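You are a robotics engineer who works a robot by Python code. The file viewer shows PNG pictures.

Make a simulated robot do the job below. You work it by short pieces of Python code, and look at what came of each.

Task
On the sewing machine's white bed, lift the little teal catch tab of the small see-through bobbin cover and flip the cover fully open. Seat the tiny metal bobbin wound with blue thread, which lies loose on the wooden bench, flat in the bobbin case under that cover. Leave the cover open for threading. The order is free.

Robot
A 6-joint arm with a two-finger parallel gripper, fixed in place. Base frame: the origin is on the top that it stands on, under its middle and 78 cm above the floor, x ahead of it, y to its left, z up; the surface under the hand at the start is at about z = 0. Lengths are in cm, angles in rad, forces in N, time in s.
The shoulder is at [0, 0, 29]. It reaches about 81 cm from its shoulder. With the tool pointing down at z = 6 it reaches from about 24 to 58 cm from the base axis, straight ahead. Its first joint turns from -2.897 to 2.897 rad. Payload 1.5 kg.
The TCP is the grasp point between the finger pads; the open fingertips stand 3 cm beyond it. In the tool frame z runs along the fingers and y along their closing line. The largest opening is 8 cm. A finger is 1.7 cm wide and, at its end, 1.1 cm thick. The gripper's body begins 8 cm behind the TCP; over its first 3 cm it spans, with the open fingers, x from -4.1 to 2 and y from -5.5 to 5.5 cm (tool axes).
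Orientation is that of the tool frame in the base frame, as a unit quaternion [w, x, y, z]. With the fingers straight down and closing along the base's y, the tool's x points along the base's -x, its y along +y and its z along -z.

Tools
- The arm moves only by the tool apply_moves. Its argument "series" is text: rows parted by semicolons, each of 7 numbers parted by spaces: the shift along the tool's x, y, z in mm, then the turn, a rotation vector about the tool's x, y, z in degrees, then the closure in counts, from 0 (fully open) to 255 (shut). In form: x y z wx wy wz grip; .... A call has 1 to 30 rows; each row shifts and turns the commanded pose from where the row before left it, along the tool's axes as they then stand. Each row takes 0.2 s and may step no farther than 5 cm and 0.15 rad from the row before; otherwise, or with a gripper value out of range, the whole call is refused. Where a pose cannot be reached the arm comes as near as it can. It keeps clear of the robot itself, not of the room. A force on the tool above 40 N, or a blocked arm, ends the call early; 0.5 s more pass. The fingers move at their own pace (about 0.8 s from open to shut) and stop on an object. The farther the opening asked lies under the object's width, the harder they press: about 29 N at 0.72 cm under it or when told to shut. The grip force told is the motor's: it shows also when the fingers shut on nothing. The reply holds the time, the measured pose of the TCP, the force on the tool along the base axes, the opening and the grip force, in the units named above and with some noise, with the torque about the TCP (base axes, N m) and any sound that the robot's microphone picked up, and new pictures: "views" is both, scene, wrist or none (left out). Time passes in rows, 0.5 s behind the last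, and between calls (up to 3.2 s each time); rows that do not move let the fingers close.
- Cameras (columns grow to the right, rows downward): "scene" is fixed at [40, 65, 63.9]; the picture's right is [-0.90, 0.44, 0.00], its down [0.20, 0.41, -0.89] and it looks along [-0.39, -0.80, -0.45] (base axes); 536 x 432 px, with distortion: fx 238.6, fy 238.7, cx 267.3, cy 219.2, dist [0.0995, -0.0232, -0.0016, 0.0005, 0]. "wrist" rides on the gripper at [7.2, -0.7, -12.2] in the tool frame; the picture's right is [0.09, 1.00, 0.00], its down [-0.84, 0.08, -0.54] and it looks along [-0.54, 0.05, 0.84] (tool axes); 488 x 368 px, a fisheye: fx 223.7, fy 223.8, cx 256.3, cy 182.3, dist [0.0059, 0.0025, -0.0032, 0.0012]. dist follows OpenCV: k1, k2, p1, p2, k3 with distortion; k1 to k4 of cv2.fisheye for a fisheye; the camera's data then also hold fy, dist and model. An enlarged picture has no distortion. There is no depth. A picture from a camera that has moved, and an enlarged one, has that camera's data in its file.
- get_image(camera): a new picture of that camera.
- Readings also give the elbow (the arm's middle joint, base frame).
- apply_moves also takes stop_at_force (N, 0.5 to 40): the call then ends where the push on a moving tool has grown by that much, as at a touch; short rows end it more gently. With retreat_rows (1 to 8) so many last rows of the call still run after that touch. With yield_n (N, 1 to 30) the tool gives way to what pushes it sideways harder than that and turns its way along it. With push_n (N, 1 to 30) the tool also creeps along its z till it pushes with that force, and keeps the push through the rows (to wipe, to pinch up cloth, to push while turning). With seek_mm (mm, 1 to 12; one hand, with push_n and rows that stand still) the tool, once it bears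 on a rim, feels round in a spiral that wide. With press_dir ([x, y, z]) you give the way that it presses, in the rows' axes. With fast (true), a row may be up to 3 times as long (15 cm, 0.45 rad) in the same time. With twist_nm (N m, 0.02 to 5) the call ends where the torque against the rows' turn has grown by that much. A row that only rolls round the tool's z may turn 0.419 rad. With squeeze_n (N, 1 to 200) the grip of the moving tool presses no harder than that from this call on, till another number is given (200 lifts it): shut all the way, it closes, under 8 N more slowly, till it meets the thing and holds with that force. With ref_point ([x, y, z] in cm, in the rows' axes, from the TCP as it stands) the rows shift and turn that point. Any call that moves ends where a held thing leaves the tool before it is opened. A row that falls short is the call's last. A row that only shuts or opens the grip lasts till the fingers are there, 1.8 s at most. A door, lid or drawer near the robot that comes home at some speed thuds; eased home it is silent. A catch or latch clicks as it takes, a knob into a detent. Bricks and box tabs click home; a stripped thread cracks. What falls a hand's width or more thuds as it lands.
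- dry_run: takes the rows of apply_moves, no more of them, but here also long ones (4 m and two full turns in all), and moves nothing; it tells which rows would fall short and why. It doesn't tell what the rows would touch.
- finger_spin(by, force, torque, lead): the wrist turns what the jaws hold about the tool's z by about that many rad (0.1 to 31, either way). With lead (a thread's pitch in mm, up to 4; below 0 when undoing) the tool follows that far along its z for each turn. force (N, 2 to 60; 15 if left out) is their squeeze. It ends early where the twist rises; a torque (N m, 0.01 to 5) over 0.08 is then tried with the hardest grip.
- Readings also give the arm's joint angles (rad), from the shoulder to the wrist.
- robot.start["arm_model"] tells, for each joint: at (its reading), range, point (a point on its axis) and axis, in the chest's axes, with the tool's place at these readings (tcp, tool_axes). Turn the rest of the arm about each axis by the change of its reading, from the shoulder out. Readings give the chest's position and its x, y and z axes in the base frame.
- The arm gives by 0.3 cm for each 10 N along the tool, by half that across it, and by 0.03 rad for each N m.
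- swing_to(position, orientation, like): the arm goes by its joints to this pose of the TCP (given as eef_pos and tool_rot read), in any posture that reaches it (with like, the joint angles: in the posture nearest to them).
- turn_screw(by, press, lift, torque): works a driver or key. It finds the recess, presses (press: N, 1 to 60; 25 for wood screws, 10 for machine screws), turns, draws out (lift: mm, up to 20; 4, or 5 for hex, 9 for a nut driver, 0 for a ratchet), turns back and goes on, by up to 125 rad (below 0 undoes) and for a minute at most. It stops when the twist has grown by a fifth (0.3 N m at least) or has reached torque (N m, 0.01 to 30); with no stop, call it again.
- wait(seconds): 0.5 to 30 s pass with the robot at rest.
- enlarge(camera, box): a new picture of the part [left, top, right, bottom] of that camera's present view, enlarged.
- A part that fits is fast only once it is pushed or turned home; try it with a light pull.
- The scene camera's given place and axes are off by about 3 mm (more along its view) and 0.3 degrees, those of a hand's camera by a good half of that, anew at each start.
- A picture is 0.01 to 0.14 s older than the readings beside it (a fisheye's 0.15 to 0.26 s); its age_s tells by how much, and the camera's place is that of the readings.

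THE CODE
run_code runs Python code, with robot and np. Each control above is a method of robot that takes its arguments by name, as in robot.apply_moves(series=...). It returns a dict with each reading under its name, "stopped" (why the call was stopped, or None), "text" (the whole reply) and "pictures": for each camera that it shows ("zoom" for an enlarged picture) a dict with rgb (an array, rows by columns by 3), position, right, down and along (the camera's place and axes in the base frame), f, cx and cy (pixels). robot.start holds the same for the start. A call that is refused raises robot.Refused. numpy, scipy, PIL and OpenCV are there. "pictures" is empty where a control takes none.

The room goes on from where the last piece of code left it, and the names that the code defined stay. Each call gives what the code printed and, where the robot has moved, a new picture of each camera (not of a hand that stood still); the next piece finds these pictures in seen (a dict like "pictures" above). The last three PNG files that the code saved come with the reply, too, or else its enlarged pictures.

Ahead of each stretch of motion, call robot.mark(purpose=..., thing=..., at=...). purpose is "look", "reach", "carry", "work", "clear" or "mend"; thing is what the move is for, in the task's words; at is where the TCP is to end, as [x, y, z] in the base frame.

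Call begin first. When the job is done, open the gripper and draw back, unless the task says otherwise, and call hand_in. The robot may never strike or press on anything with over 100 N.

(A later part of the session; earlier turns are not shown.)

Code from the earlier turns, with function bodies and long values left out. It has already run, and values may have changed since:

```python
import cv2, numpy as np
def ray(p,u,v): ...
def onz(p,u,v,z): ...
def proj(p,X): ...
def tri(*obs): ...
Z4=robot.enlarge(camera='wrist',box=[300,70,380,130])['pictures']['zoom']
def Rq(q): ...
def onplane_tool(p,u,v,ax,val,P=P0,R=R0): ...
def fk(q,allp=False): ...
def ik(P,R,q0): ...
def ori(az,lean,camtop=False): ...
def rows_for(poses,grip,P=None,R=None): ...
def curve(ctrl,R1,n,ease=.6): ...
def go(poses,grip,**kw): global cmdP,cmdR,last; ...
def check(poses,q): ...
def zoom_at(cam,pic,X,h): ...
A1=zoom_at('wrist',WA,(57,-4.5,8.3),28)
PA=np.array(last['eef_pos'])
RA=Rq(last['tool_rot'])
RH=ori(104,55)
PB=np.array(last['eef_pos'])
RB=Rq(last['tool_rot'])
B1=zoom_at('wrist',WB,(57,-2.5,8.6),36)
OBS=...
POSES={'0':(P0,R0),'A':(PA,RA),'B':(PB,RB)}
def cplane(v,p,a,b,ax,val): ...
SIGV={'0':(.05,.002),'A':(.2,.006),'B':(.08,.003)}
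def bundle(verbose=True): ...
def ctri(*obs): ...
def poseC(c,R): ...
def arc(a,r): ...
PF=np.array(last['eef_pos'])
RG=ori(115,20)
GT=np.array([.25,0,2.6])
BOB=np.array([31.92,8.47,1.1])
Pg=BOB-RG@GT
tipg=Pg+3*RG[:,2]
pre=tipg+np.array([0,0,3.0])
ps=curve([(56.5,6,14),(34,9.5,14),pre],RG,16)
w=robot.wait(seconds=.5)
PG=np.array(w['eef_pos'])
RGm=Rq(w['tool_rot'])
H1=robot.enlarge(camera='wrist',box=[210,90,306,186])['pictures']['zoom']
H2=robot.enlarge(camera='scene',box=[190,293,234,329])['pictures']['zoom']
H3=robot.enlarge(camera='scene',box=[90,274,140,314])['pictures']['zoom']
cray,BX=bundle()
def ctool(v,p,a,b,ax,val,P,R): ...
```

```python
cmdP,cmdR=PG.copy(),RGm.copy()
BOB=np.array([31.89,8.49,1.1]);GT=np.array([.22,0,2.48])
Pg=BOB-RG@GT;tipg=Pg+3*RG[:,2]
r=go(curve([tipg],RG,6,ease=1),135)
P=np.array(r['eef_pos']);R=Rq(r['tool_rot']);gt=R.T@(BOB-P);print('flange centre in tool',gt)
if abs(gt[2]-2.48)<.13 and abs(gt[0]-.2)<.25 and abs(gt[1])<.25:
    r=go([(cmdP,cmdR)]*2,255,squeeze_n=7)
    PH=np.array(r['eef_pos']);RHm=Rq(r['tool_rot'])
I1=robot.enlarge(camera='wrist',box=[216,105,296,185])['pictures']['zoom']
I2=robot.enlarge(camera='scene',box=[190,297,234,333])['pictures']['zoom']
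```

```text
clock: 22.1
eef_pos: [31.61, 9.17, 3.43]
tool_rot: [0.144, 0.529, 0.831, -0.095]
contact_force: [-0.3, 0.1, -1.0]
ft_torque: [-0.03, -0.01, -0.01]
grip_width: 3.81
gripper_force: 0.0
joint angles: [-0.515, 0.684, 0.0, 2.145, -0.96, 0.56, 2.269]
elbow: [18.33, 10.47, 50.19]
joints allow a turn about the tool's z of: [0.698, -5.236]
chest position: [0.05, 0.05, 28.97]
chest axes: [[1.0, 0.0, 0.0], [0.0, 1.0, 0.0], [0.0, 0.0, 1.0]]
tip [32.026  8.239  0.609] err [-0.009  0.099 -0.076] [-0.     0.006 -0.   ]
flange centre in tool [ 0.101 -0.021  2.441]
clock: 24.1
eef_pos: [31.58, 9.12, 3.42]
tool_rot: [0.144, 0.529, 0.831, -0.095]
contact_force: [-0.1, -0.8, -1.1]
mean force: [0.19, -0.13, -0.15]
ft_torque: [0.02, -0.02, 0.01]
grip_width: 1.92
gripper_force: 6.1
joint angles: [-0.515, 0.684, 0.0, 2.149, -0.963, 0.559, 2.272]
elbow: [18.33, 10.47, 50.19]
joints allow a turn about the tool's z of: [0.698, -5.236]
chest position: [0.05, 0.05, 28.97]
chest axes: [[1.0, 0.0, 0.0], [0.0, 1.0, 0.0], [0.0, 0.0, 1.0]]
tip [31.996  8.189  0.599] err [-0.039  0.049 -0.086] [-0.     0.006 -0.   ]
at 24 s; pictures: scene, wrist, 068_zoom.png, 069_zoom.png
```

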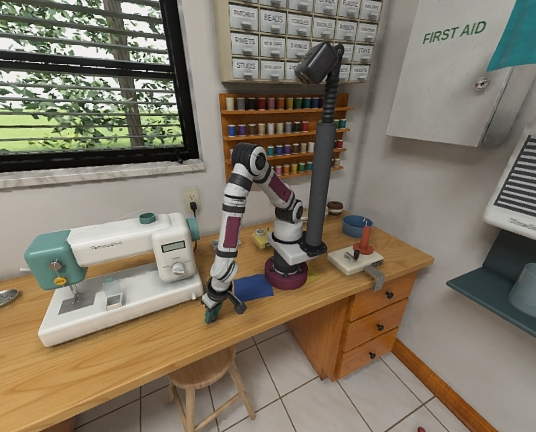

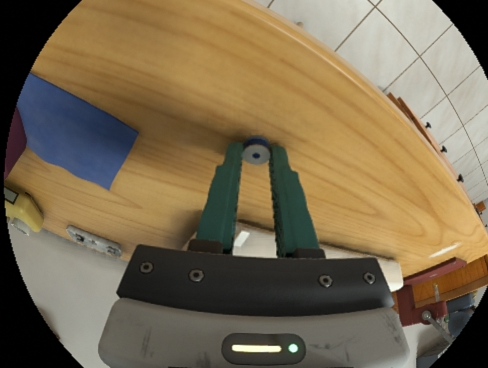

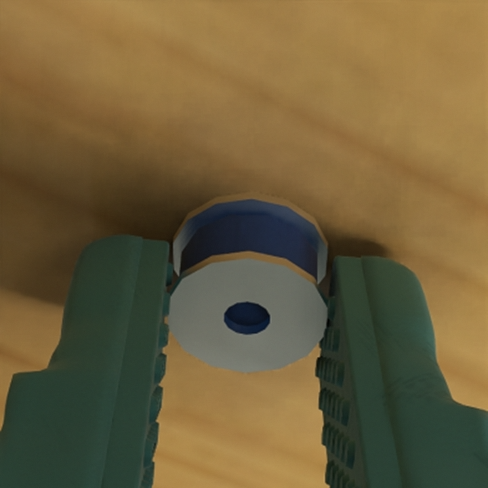

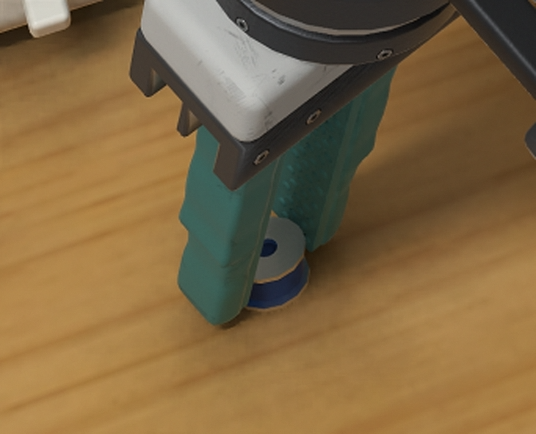

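```python
b=cplane(RHm,I1,247,318,2,1.1);GT=RHm.T@(b-PH);print(b,GT)
RP=ori(93,20)
CASE=np.array([57.0,-4.5,8.57])
Ph=CASE+[0,0,2.2]-RP@GT;tiph=Ph+3*RP[:,2]
ps=curve([(32.3,9,12),(54,7,15.5),tiph+[0,1,3.5],tiph],RP,20,ease=.85)
check(ps,np.array(last['joint angles']))
robot.mark(purpose='carry',thing='metal bobbin with blue thread',at=[float(v) for v in Ph-[0,0,1.55]])
r=go(ps+[ps[-1]],255)
PI=np.array(r['eef_pos']);RI=Rq(r['tool_rot'])
J1=robot.enlarge(camera='wrist',box=[206,90,306,190])['pictures']['zoom']
J2=robot.enlarge(camera='scene',box=[70,245,160,320])['pictures']['zoom']
```

```text
[31.81   8.494  1.1  ] [ 0.163 -0.043  2.408]
[32.09   8.185  1.296] [-0.515  0.663  0.     2.15  -0.947  0.573  2.252] 0.0
[32.275  8.248  2.372] [-0.514  0.633  0.     2.143 -0.905  0.606  2.193] 0.0
[32.77   8.293  3.788] [-0.508  0.599  0.     2.122 -0.856  0.657  2.114] 0.0
[33.719  8.273  5.405] [-0.493  0.569  0.     2.082 -0.81   0.723  2.022] 0.0
[35.209  8.131  7.086] [-0.47   0.552  0.     2.018 -0.774  0.801  1.923] 0.0
[37.242  7.811  8.708] [-0.437  0.553  0.     1.929 -0.75   0.887  1.822] 0.0
[39.728  7.265 10.167] [-0.398  0.574  0.     1.817 -0.737  0.976  1.724] 0.0
[42.51   6.462 11.386] [-0.355  0.614  0.     1.686 -0.734  1.067  1.629] 0.0
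[45.389  5.402 12.318] [-0.31   0.671  0.     1.542 -0.738  1.157  1.54 ] 0.0
[48.16   4.117 12.94 ] [-0.267  0.738  0.     1.391 -0.748  1.244  1.457] 0.0
[50.648  2.671 13.258] [-0.226  0.811  0.     1.239 -0.762  1.327  1.382] 0.0
[52.731  1.155 13.302] [-0.188  0.886  0.     1.095 -0.778  1.404  1.316] 0.0
[54.349 -0.328 13.114] [-0.155  0.956  0.     0.965 -0.795  1.471  1.261] 0.0
[55.509 -1.676 12.752] [-0.128  1.019  0.     0.854 -0.811  1.526  1.219] 0.0
[56.268 -2.806 12.278] [-0.106  1.07   0.     0.768 -0.824  1.567  1.191] 0.0
[56.712 -3.67  11.756] [-0.089  1.11   0.     0.708 -0.833  1.594  1.176] 0.0
[56.937 -4.261 11.244] [-0.079  1.138  0.     0.67  -0.838  1.609  1.172] 0.0
[57.031 -4.613 10.796] [-0.072  1.156  0.     0.65  -0.84   1.616  1.175] 0.0
[57.058 -4.788 10.459] [-0.069  1.167  0.     0.639 -0.841  1.618  1.181] 0.0
[57.062 -4.853 10.27 ] [-0.068  1.172  0.     0.635 -0.841  1.618  1.185] 0.0
clock: 28.4
eef_pos: [57.15, -3.77, 12.9]
tool_rot: [0.122, 0.678, 0.715, -0.12]
contact_force: [-0.9, -0.5, -0.7]
ft_torque: [0.03, 0.01, 0.0]
grip_width: 1.92
gripper_force: 6.8
joint angles: [-0.065, 1.189, 0.0, 0.606, -0.843, 1.641, 1.166]
elbow: [28.6, 1.67, 37.39]
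joints allow a turn about the tool's z of: [1.745, -4.189]
chest position: [0.05, 0.05, 28.97]
chest axes: [[1.0, 0.0, 0.0], [0.0, 1.0, 0.0], [0.0, 0.0, 1.0]]
tip [57.185 -4.781 10.076] err [ 0.142  0.058 -0.189] [ 0.005  0.006 -0.   ]
at 28 s; pictures: scene, wrist, 072_zoom.png, 073_zoom.png
```

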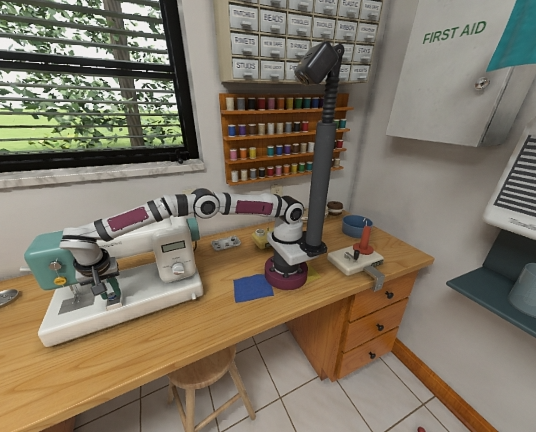

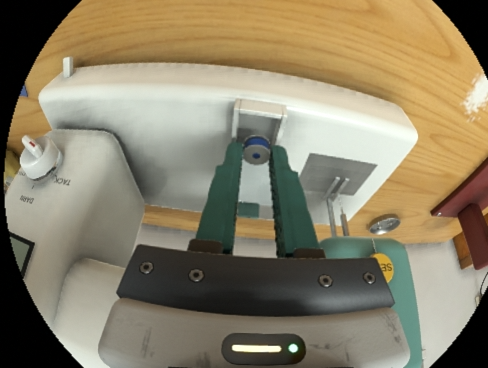

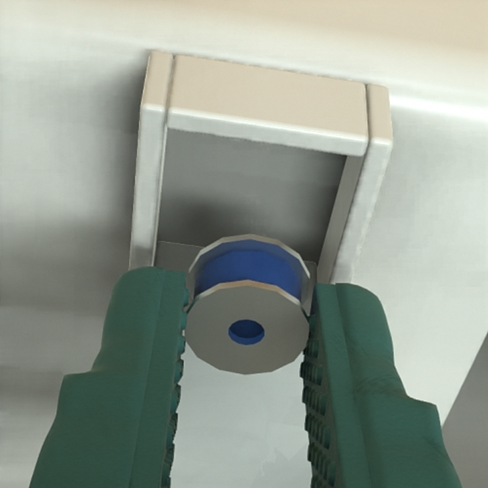

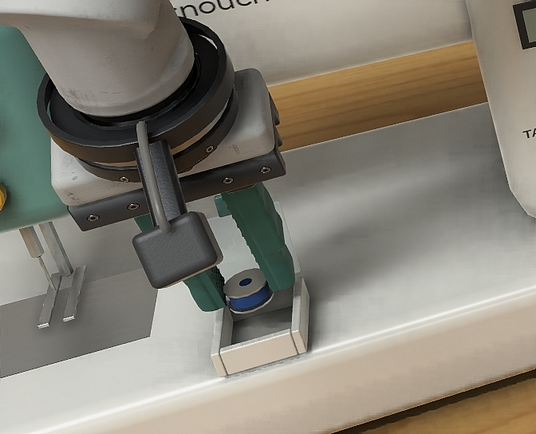

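```python
J3=robot.enlarge(camera='wrist',box=[296,140,386,230])['pictures']['zoom']
J4=robot.enlarge(camera='scene',box=[95,280,137,314])['pictures']['zoom']
POSES['I']=(PI,RI);SIGV['I']=(.07,.003)
OBS['seamb-'].append(('I',J1,174,54));OBS['seamb+'].append(('I',J1,366,83));OBS['seamt-'].append(('I',J1,166,109));OBS['seamt+'].append(('I',J1,369,139))
cray,BX=bundle()
print('bobbin in tool now',ctool(RI,J1,246,332,2,GT[2],PI,RI),GT,'world',PI+RI@GT)
print('inner front corners',cplane('I',J1,166,127,2,8.57),cplane('I',J1,364,156,2,8.57))
```

```text
cost 23.19403200138647
[[-0.204  0.85   0.064  0.534  0.546  0.529]
 [ 0.224 -0.519 -1.26   0.089 -0.224  0.296]
 [ 0.07   0.121 -0.101  0.21  -0.257 -0.1  ]
 [-0.565  0.377  1.569 -0.287  1.138  0.928]
 [ 0.086 -0.509  1.208 -0.536  0.228  0.012]
 [-1.376  0.217 -0.138  0.169  0.175 -0.646]
 [ 1.152  0.101 -0.78   0.233 -0.372  0.284]
 [-0.123 -0.026 -0.03  -0.003  0.077 -0.056]
 [ 0.337 -0.453  0.816 -0.484 -0.23   0.253]]
bobbin [31.864  8.503  1.097] [0.07  0.096 0.083]
cloth [22.898  5.214  0.129] [0.095 0.112 0.089]
ring [ 43.884 -13.535  29.705] [0.085 0.079 0.094]
lidrear- [54.968 -6.449  8.94 ] [0.062 0.142 0.092]
lidrear+ [58.86  -6.398  8.966] [0.111 0.209 0.174]
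seamb- [55.346 -2.129  7.096] [0.055 0.119 0.084]
seamt- [55.331 -2.115  8.657] [0.053 0.116 0.076]
seamb+ [58.516 -2.154  7.069] [0.064 0.119 0.086]
seamt+ [58.504 -2.124  8.654] [0.063 0.116 0.079]
plate1 [62.408 -6.891  7.112] [0.086 0.164 0.107]
plate2 [70.381 -6.894  7.138] [0.122 0.181 0.121]
plate3 [ 70.362 -12.889   7.194] [0.131 0.225 0.141]
foot1 [65.857 -8.522  8.388] [0.1   0.177 0.111]
foot2 [66.946 -8.503  8.399] [0.104 0.179 0.113]
d1 [35.357 -5.279 20.501] [0.08  0.175 0.118]
d2 [35.369 -5.231 22.531] [0.082 0.181 0.116]
d3 [41.44  -5.217 22.52 ] [0.068 0.162 0.103]
d4 [41.434 -5.215 20.514] [0.066 0.156 0.103]
bobbin in tool now [ 0.06  -0.224  2.408] [ 0.163 -0.043  2.408] world [57.127 -4.43  10.578]
inner front corners [55.364 -2.479  8.57 ] [58.508 -2.499  8.57 ]
at 28 s; pictures: 075_zoom.png, 076_zoom.png
```

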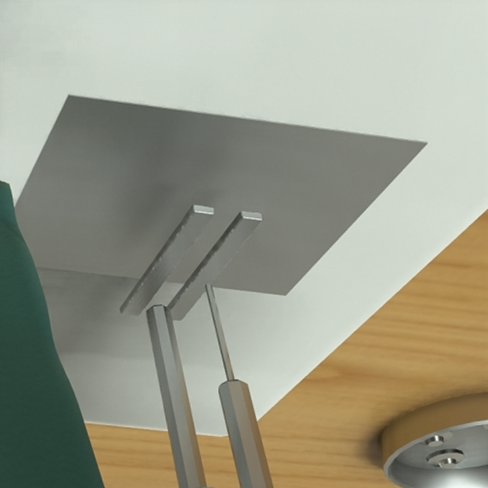

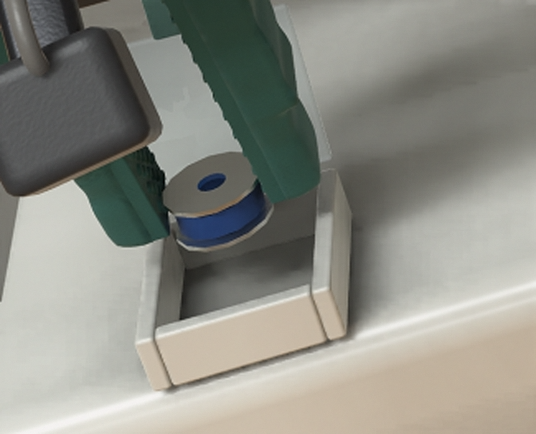

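```python
print(RI.T@(J1['position']-PI),RHm.T@(I1['position']-PH),RGm.T@(H1['position']-PG),RA.T@(A1['position']-PA),RB.T@(B1['position']-PB))
for z in (10.5,10.6,10.7,10.8): print(z,cplane('I',J1,246,332,2,z),cplane('S',J4,211,182,2,z),np.linalg.norm(cplane('I',J1,184,326,2,z)-cplane('I',J1,310,336,2,z)))
print('rim',[cplane('S',H3,u,v,2,8.65) for u,v in [(181,344),(313,307),(321,212),(191,248)]])
```

```text
[  7.173  -0.764 -12.038] [  7.291  -0.619 -12.03 ] [  7.275  -0.592 -12.042] [  7.374  -0.525 -12.229] [  7.391  -0.771 -12.003]
10.5 [57.011 -4.778 10.5  ] [57.063 -4.777 10.5  ] 2.0596180857240793
10.6 [57.001 -4.676 10.6  ] [57.031 -4.646 10.6  ] 2.041828414919137
10.7 [56.991 -4.573 10.7  ] [56.999 -4.515 10.7  ] 2.024038744114194
10.8 [56.98  -4.471 10.8  ] [56.967 -4.383 10.8  ] 2.006249073309258
rim [array([58.532, -2.414,  8.65 ]), array([55.37, -2.37,  8.65]), array([55.307, -6.377,  8.65 ]), array([58.56 , -6.374,  8.65 ])]
at 28 s; pictures: none, as the robot has not moved
```

```python
cmdP,cmdR=PI.copy(),RI.copy()
ps=[(PI+np.array(d),RI) for d in [(-.03,.1,-.15),(-.06,.22,-.42),(-.08,.3,-.68),(-.08,.3,-.88),(-.08,.3,-1.02),(-.08,.3,-1.12),(-.08,.3,-1.2),(-.08,.3,-1.27)]]
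r=go(ps,255,stop_at_force=2)
K1=robot.enlarge(camera='wrist',box=[206,95,306,195])['pictures']['zoom']
K2=robot.enlarge(camera='scene',box=[95,280,137,314])['pictures']['zoom']
```

```text
clock: 30.4
eef_pos: [57.08, -3.45, 11.7]
tool_rot: [0.122, 0.678, 0.715, -0.12]
contact_force: [-0.4, -0.5, -0.2]
ft_torque: [0.03, -0.01, -0.03]
grip_width: 1.92
gripper_force: 6.5
joint angles: [-0.072, 1.201, 0.0, 0.627, -0.831, 1.604, 1.197]
elbow: [29.0, 1.85, 37.13]
joints allow a turn about the tool's z of: [1.745, -4.189]
chest position: [0.05, 0.05, 28.97]
chest axes: [[1.0, 0.0, 0.0], [0.0, 1.0, 0.0], [0.0, 0.0, 1.0]]
tip [57.115 -4.461  8.876] err [0.01 0.02 0.07] [0. 0. 0.]
at 30 s; pictures: scene, wrist, 078_zoom.png, 079_zoom.png
```

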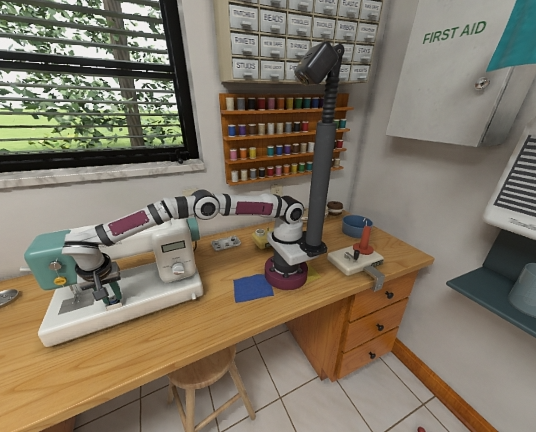

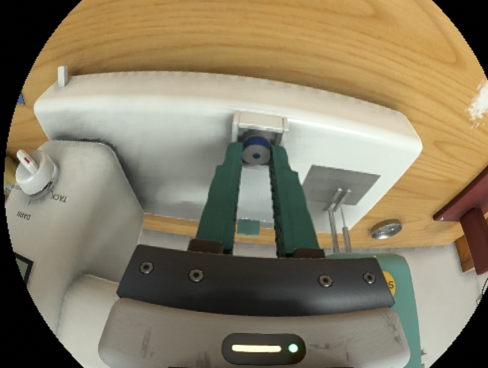

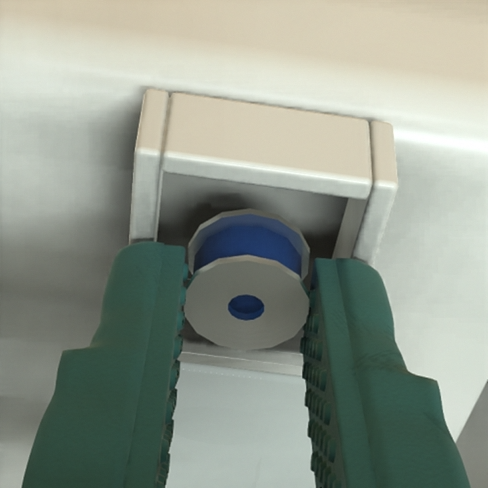

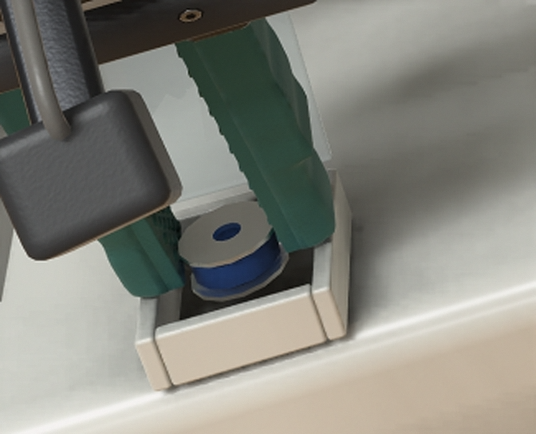

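```python
robot.mark(purpose='clear',thing='metal bobbin with blue thread',at=[51.0,5.5,22.5])
r=go([(cmdP,cmdR)]*2,172)
L1=robot.enlarge(camera='wrist',box=[206,95,306,195])['pictures']['zoom']
L2=robot.enlarge(camera='scene',box=[95,280,137,314])['pictures']['zoom']
```

```text
clock: 31.1
eef_pos: [56.89, -3.36, 11.69]
tool_rot: [0.121, 0.678, 0.715, -0.122]
contact_force: [-2.1, 0.8, -0.2]
mean force: [-1.96, 0.22, 0.61]
ft_torque: [0.01, 0.07, -0.01]
grip_width: 2.58
gripper_force: 0.1
joint angles: [-0.072, 1.201, 0.0, 0.627, -0.831, 1.607, 1.196]
elbow: [29.0, 1.85, 37.13]
joints allow a turn about the tool's z of: [1.745, -4.189]
chest position: [0.05, 0.05, 28.97]
chest axes: [[1.0, 0.0, 0.0], [0.0, 1.0, 0.0], [0.0, 0.0, 1.0]]
tip [56.913 -4.375  8.867] err [-0.18  0.11  0.06] [-0.002  0.004 -0.001]
at 31 s; pictures: scene, wrist, 082_zoom.png, 083_zoom.png
```

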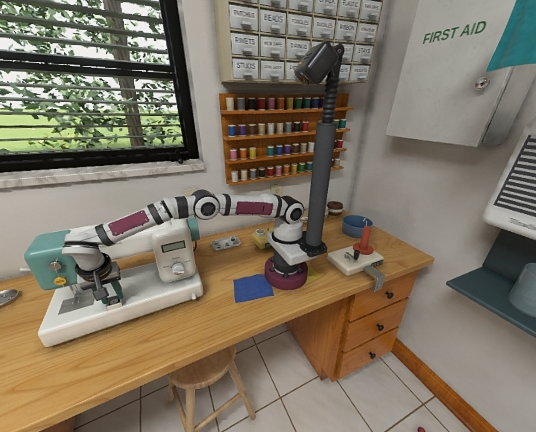

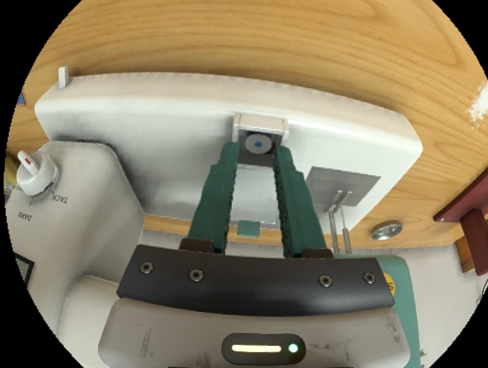

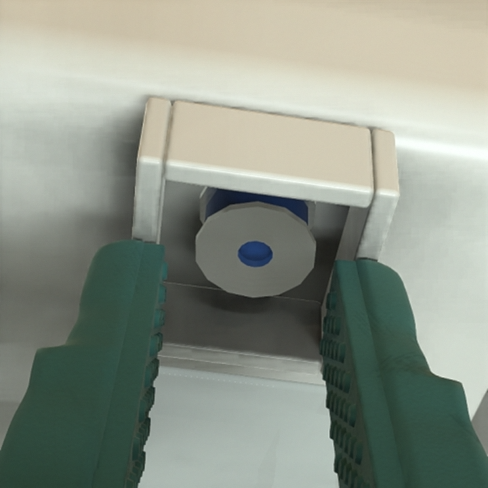

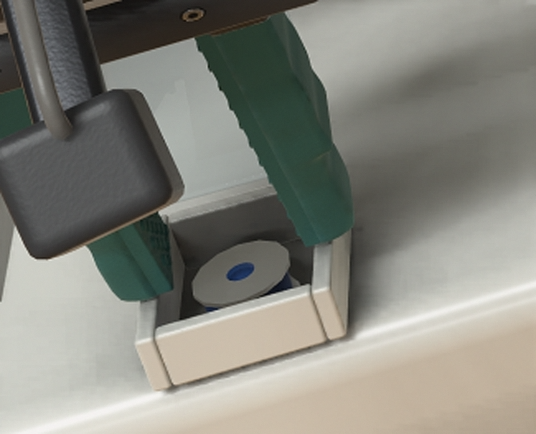

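```python
t0=cmdP+3*cmdR[:,2];Rend=ori(110,20)
ps=curve([t0+[0,.6,5],np.array([51,5.5,22.5])+3*Rend[:,2]],Rend,10,ease=.8)
r=go(ps,[172]*5+[0]*5)
M1=robot.enlarge(camera='scene',box=[90,274,140,314])['pictures']['zoom']
WM=robot.get_image(camera='wrist')['pictures']['wrist']
M2=zoom_at('wrist',WM,(57,-5.3,10),36)
M3=robot.enlarge(camera='scene',box=[10,195,230,365])['pictures']['zoom']
print('bobbin top',ctri(('S',L2,240,272),(cmdR,L1,255,253)))
```

```text
clock: 33.5
eef_pos: [50.89, 5.54, 22.44]
tool_rot: [0.145, 0.566, 0.805, -0.1]
contact_force: [-0.5, 0.6, 0.4]
ft_torque: [0.01, 0.0, 0.0]
grip_width: 7.98
gripper_force: 0.1
joint angles: [-0.258, 0.735, 0.0, 1.147, -0.801, 1.482, 1.173]
elbow: [21.5, 5.87, 49.02]
joints allow a turn about the tool's z of: [1.745, -4.189]
chest position: [0.05, 0.05, 28.97]
chest axes: [[1.0, 0.0, 0.0], [0.0, 1.0, 0.0], [0.0, 0.0, 1.0]]
tip [51.251  4.564 19.626] err [-0.11  0.04 -0.06] [-0.004 -0.005 -0.003]
bobbin top (array([56.952, -3.846,  8.394]), [0.04, 0.04])
at 34 s; pictures: scene, wrist, 086_zoom.png, 088_zoom.png, 089_zoom.png
```

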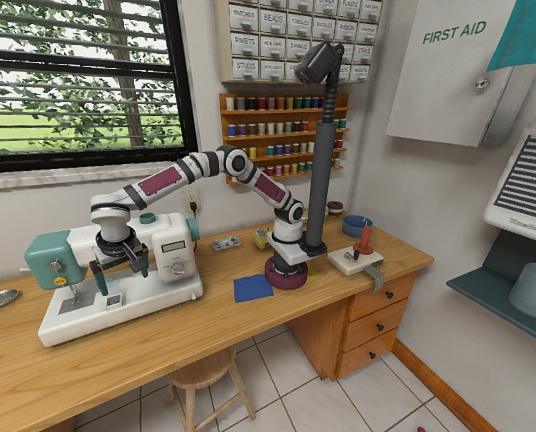

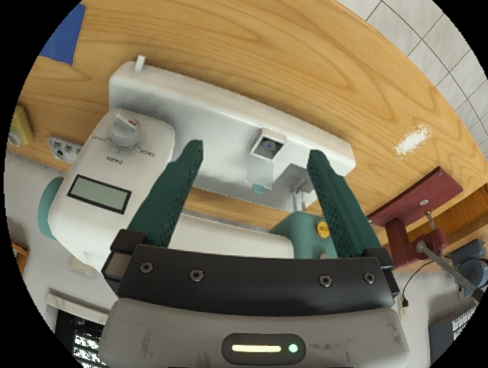

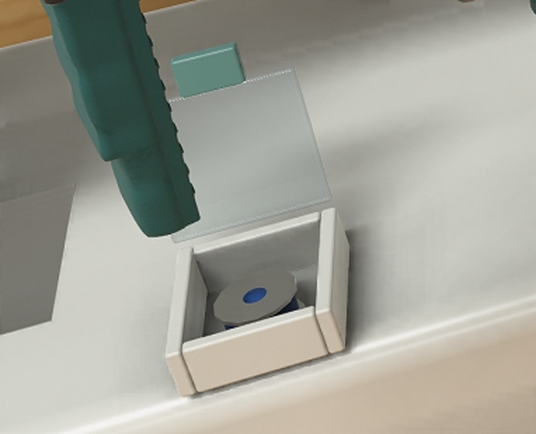

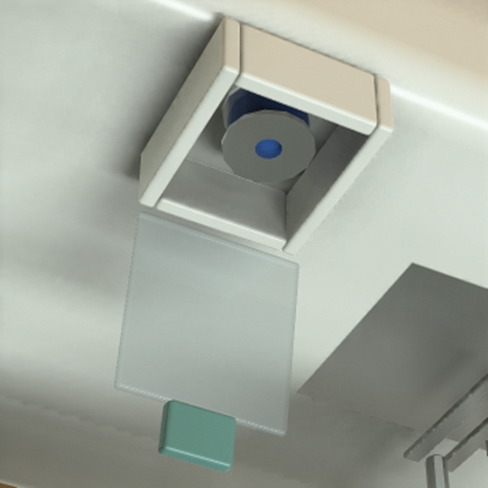

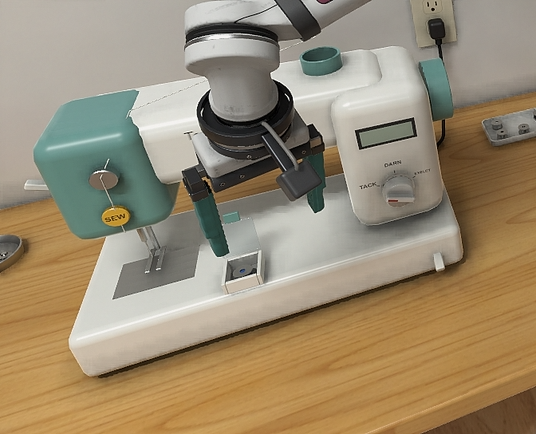

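```python
c=cplane('S',M1,254,295,2,8.2);print('centre',c,'case centre about (56.93,-4.3)')
print('radii scene',[round(np.linalg.norm(cplane('S',L2,u,v,2,8.2)-cplane('S',L2,240,272,2,8.2)),2) for u,v in [(191,286),(290,259),(250,240),(212,306),(213,253),(268,292)]])
print('radii wrist',[round(np.linalg.norm(cplane(RI,L1,u,v,2,8.2)-cplane(RI,L1,255,253,2,8.2)),2) for u,v in [(195,245),(316,252),(257,297),(255,206)]],cplane(RI,L1,255,253,2,8.2))
```

```text
centre [56.994 -4.139  8.2  ] case centre about (56.93,-4.3)
radii scene [np.float64(1.01), np.float64(1.05), np.float64(1.08), np.float64(1.07), np.float64(1.15), np.float64(1.18)]
radii wrist [np.float64(1.0), np.float64(1.01), np.float64(1.03), np.float64(1.0)] [57.025 -3.964  8.2  ]
at 34 s; pictures: none, as the robot has not moved
```

Request:
hand_in()

```text
Handed in.
```

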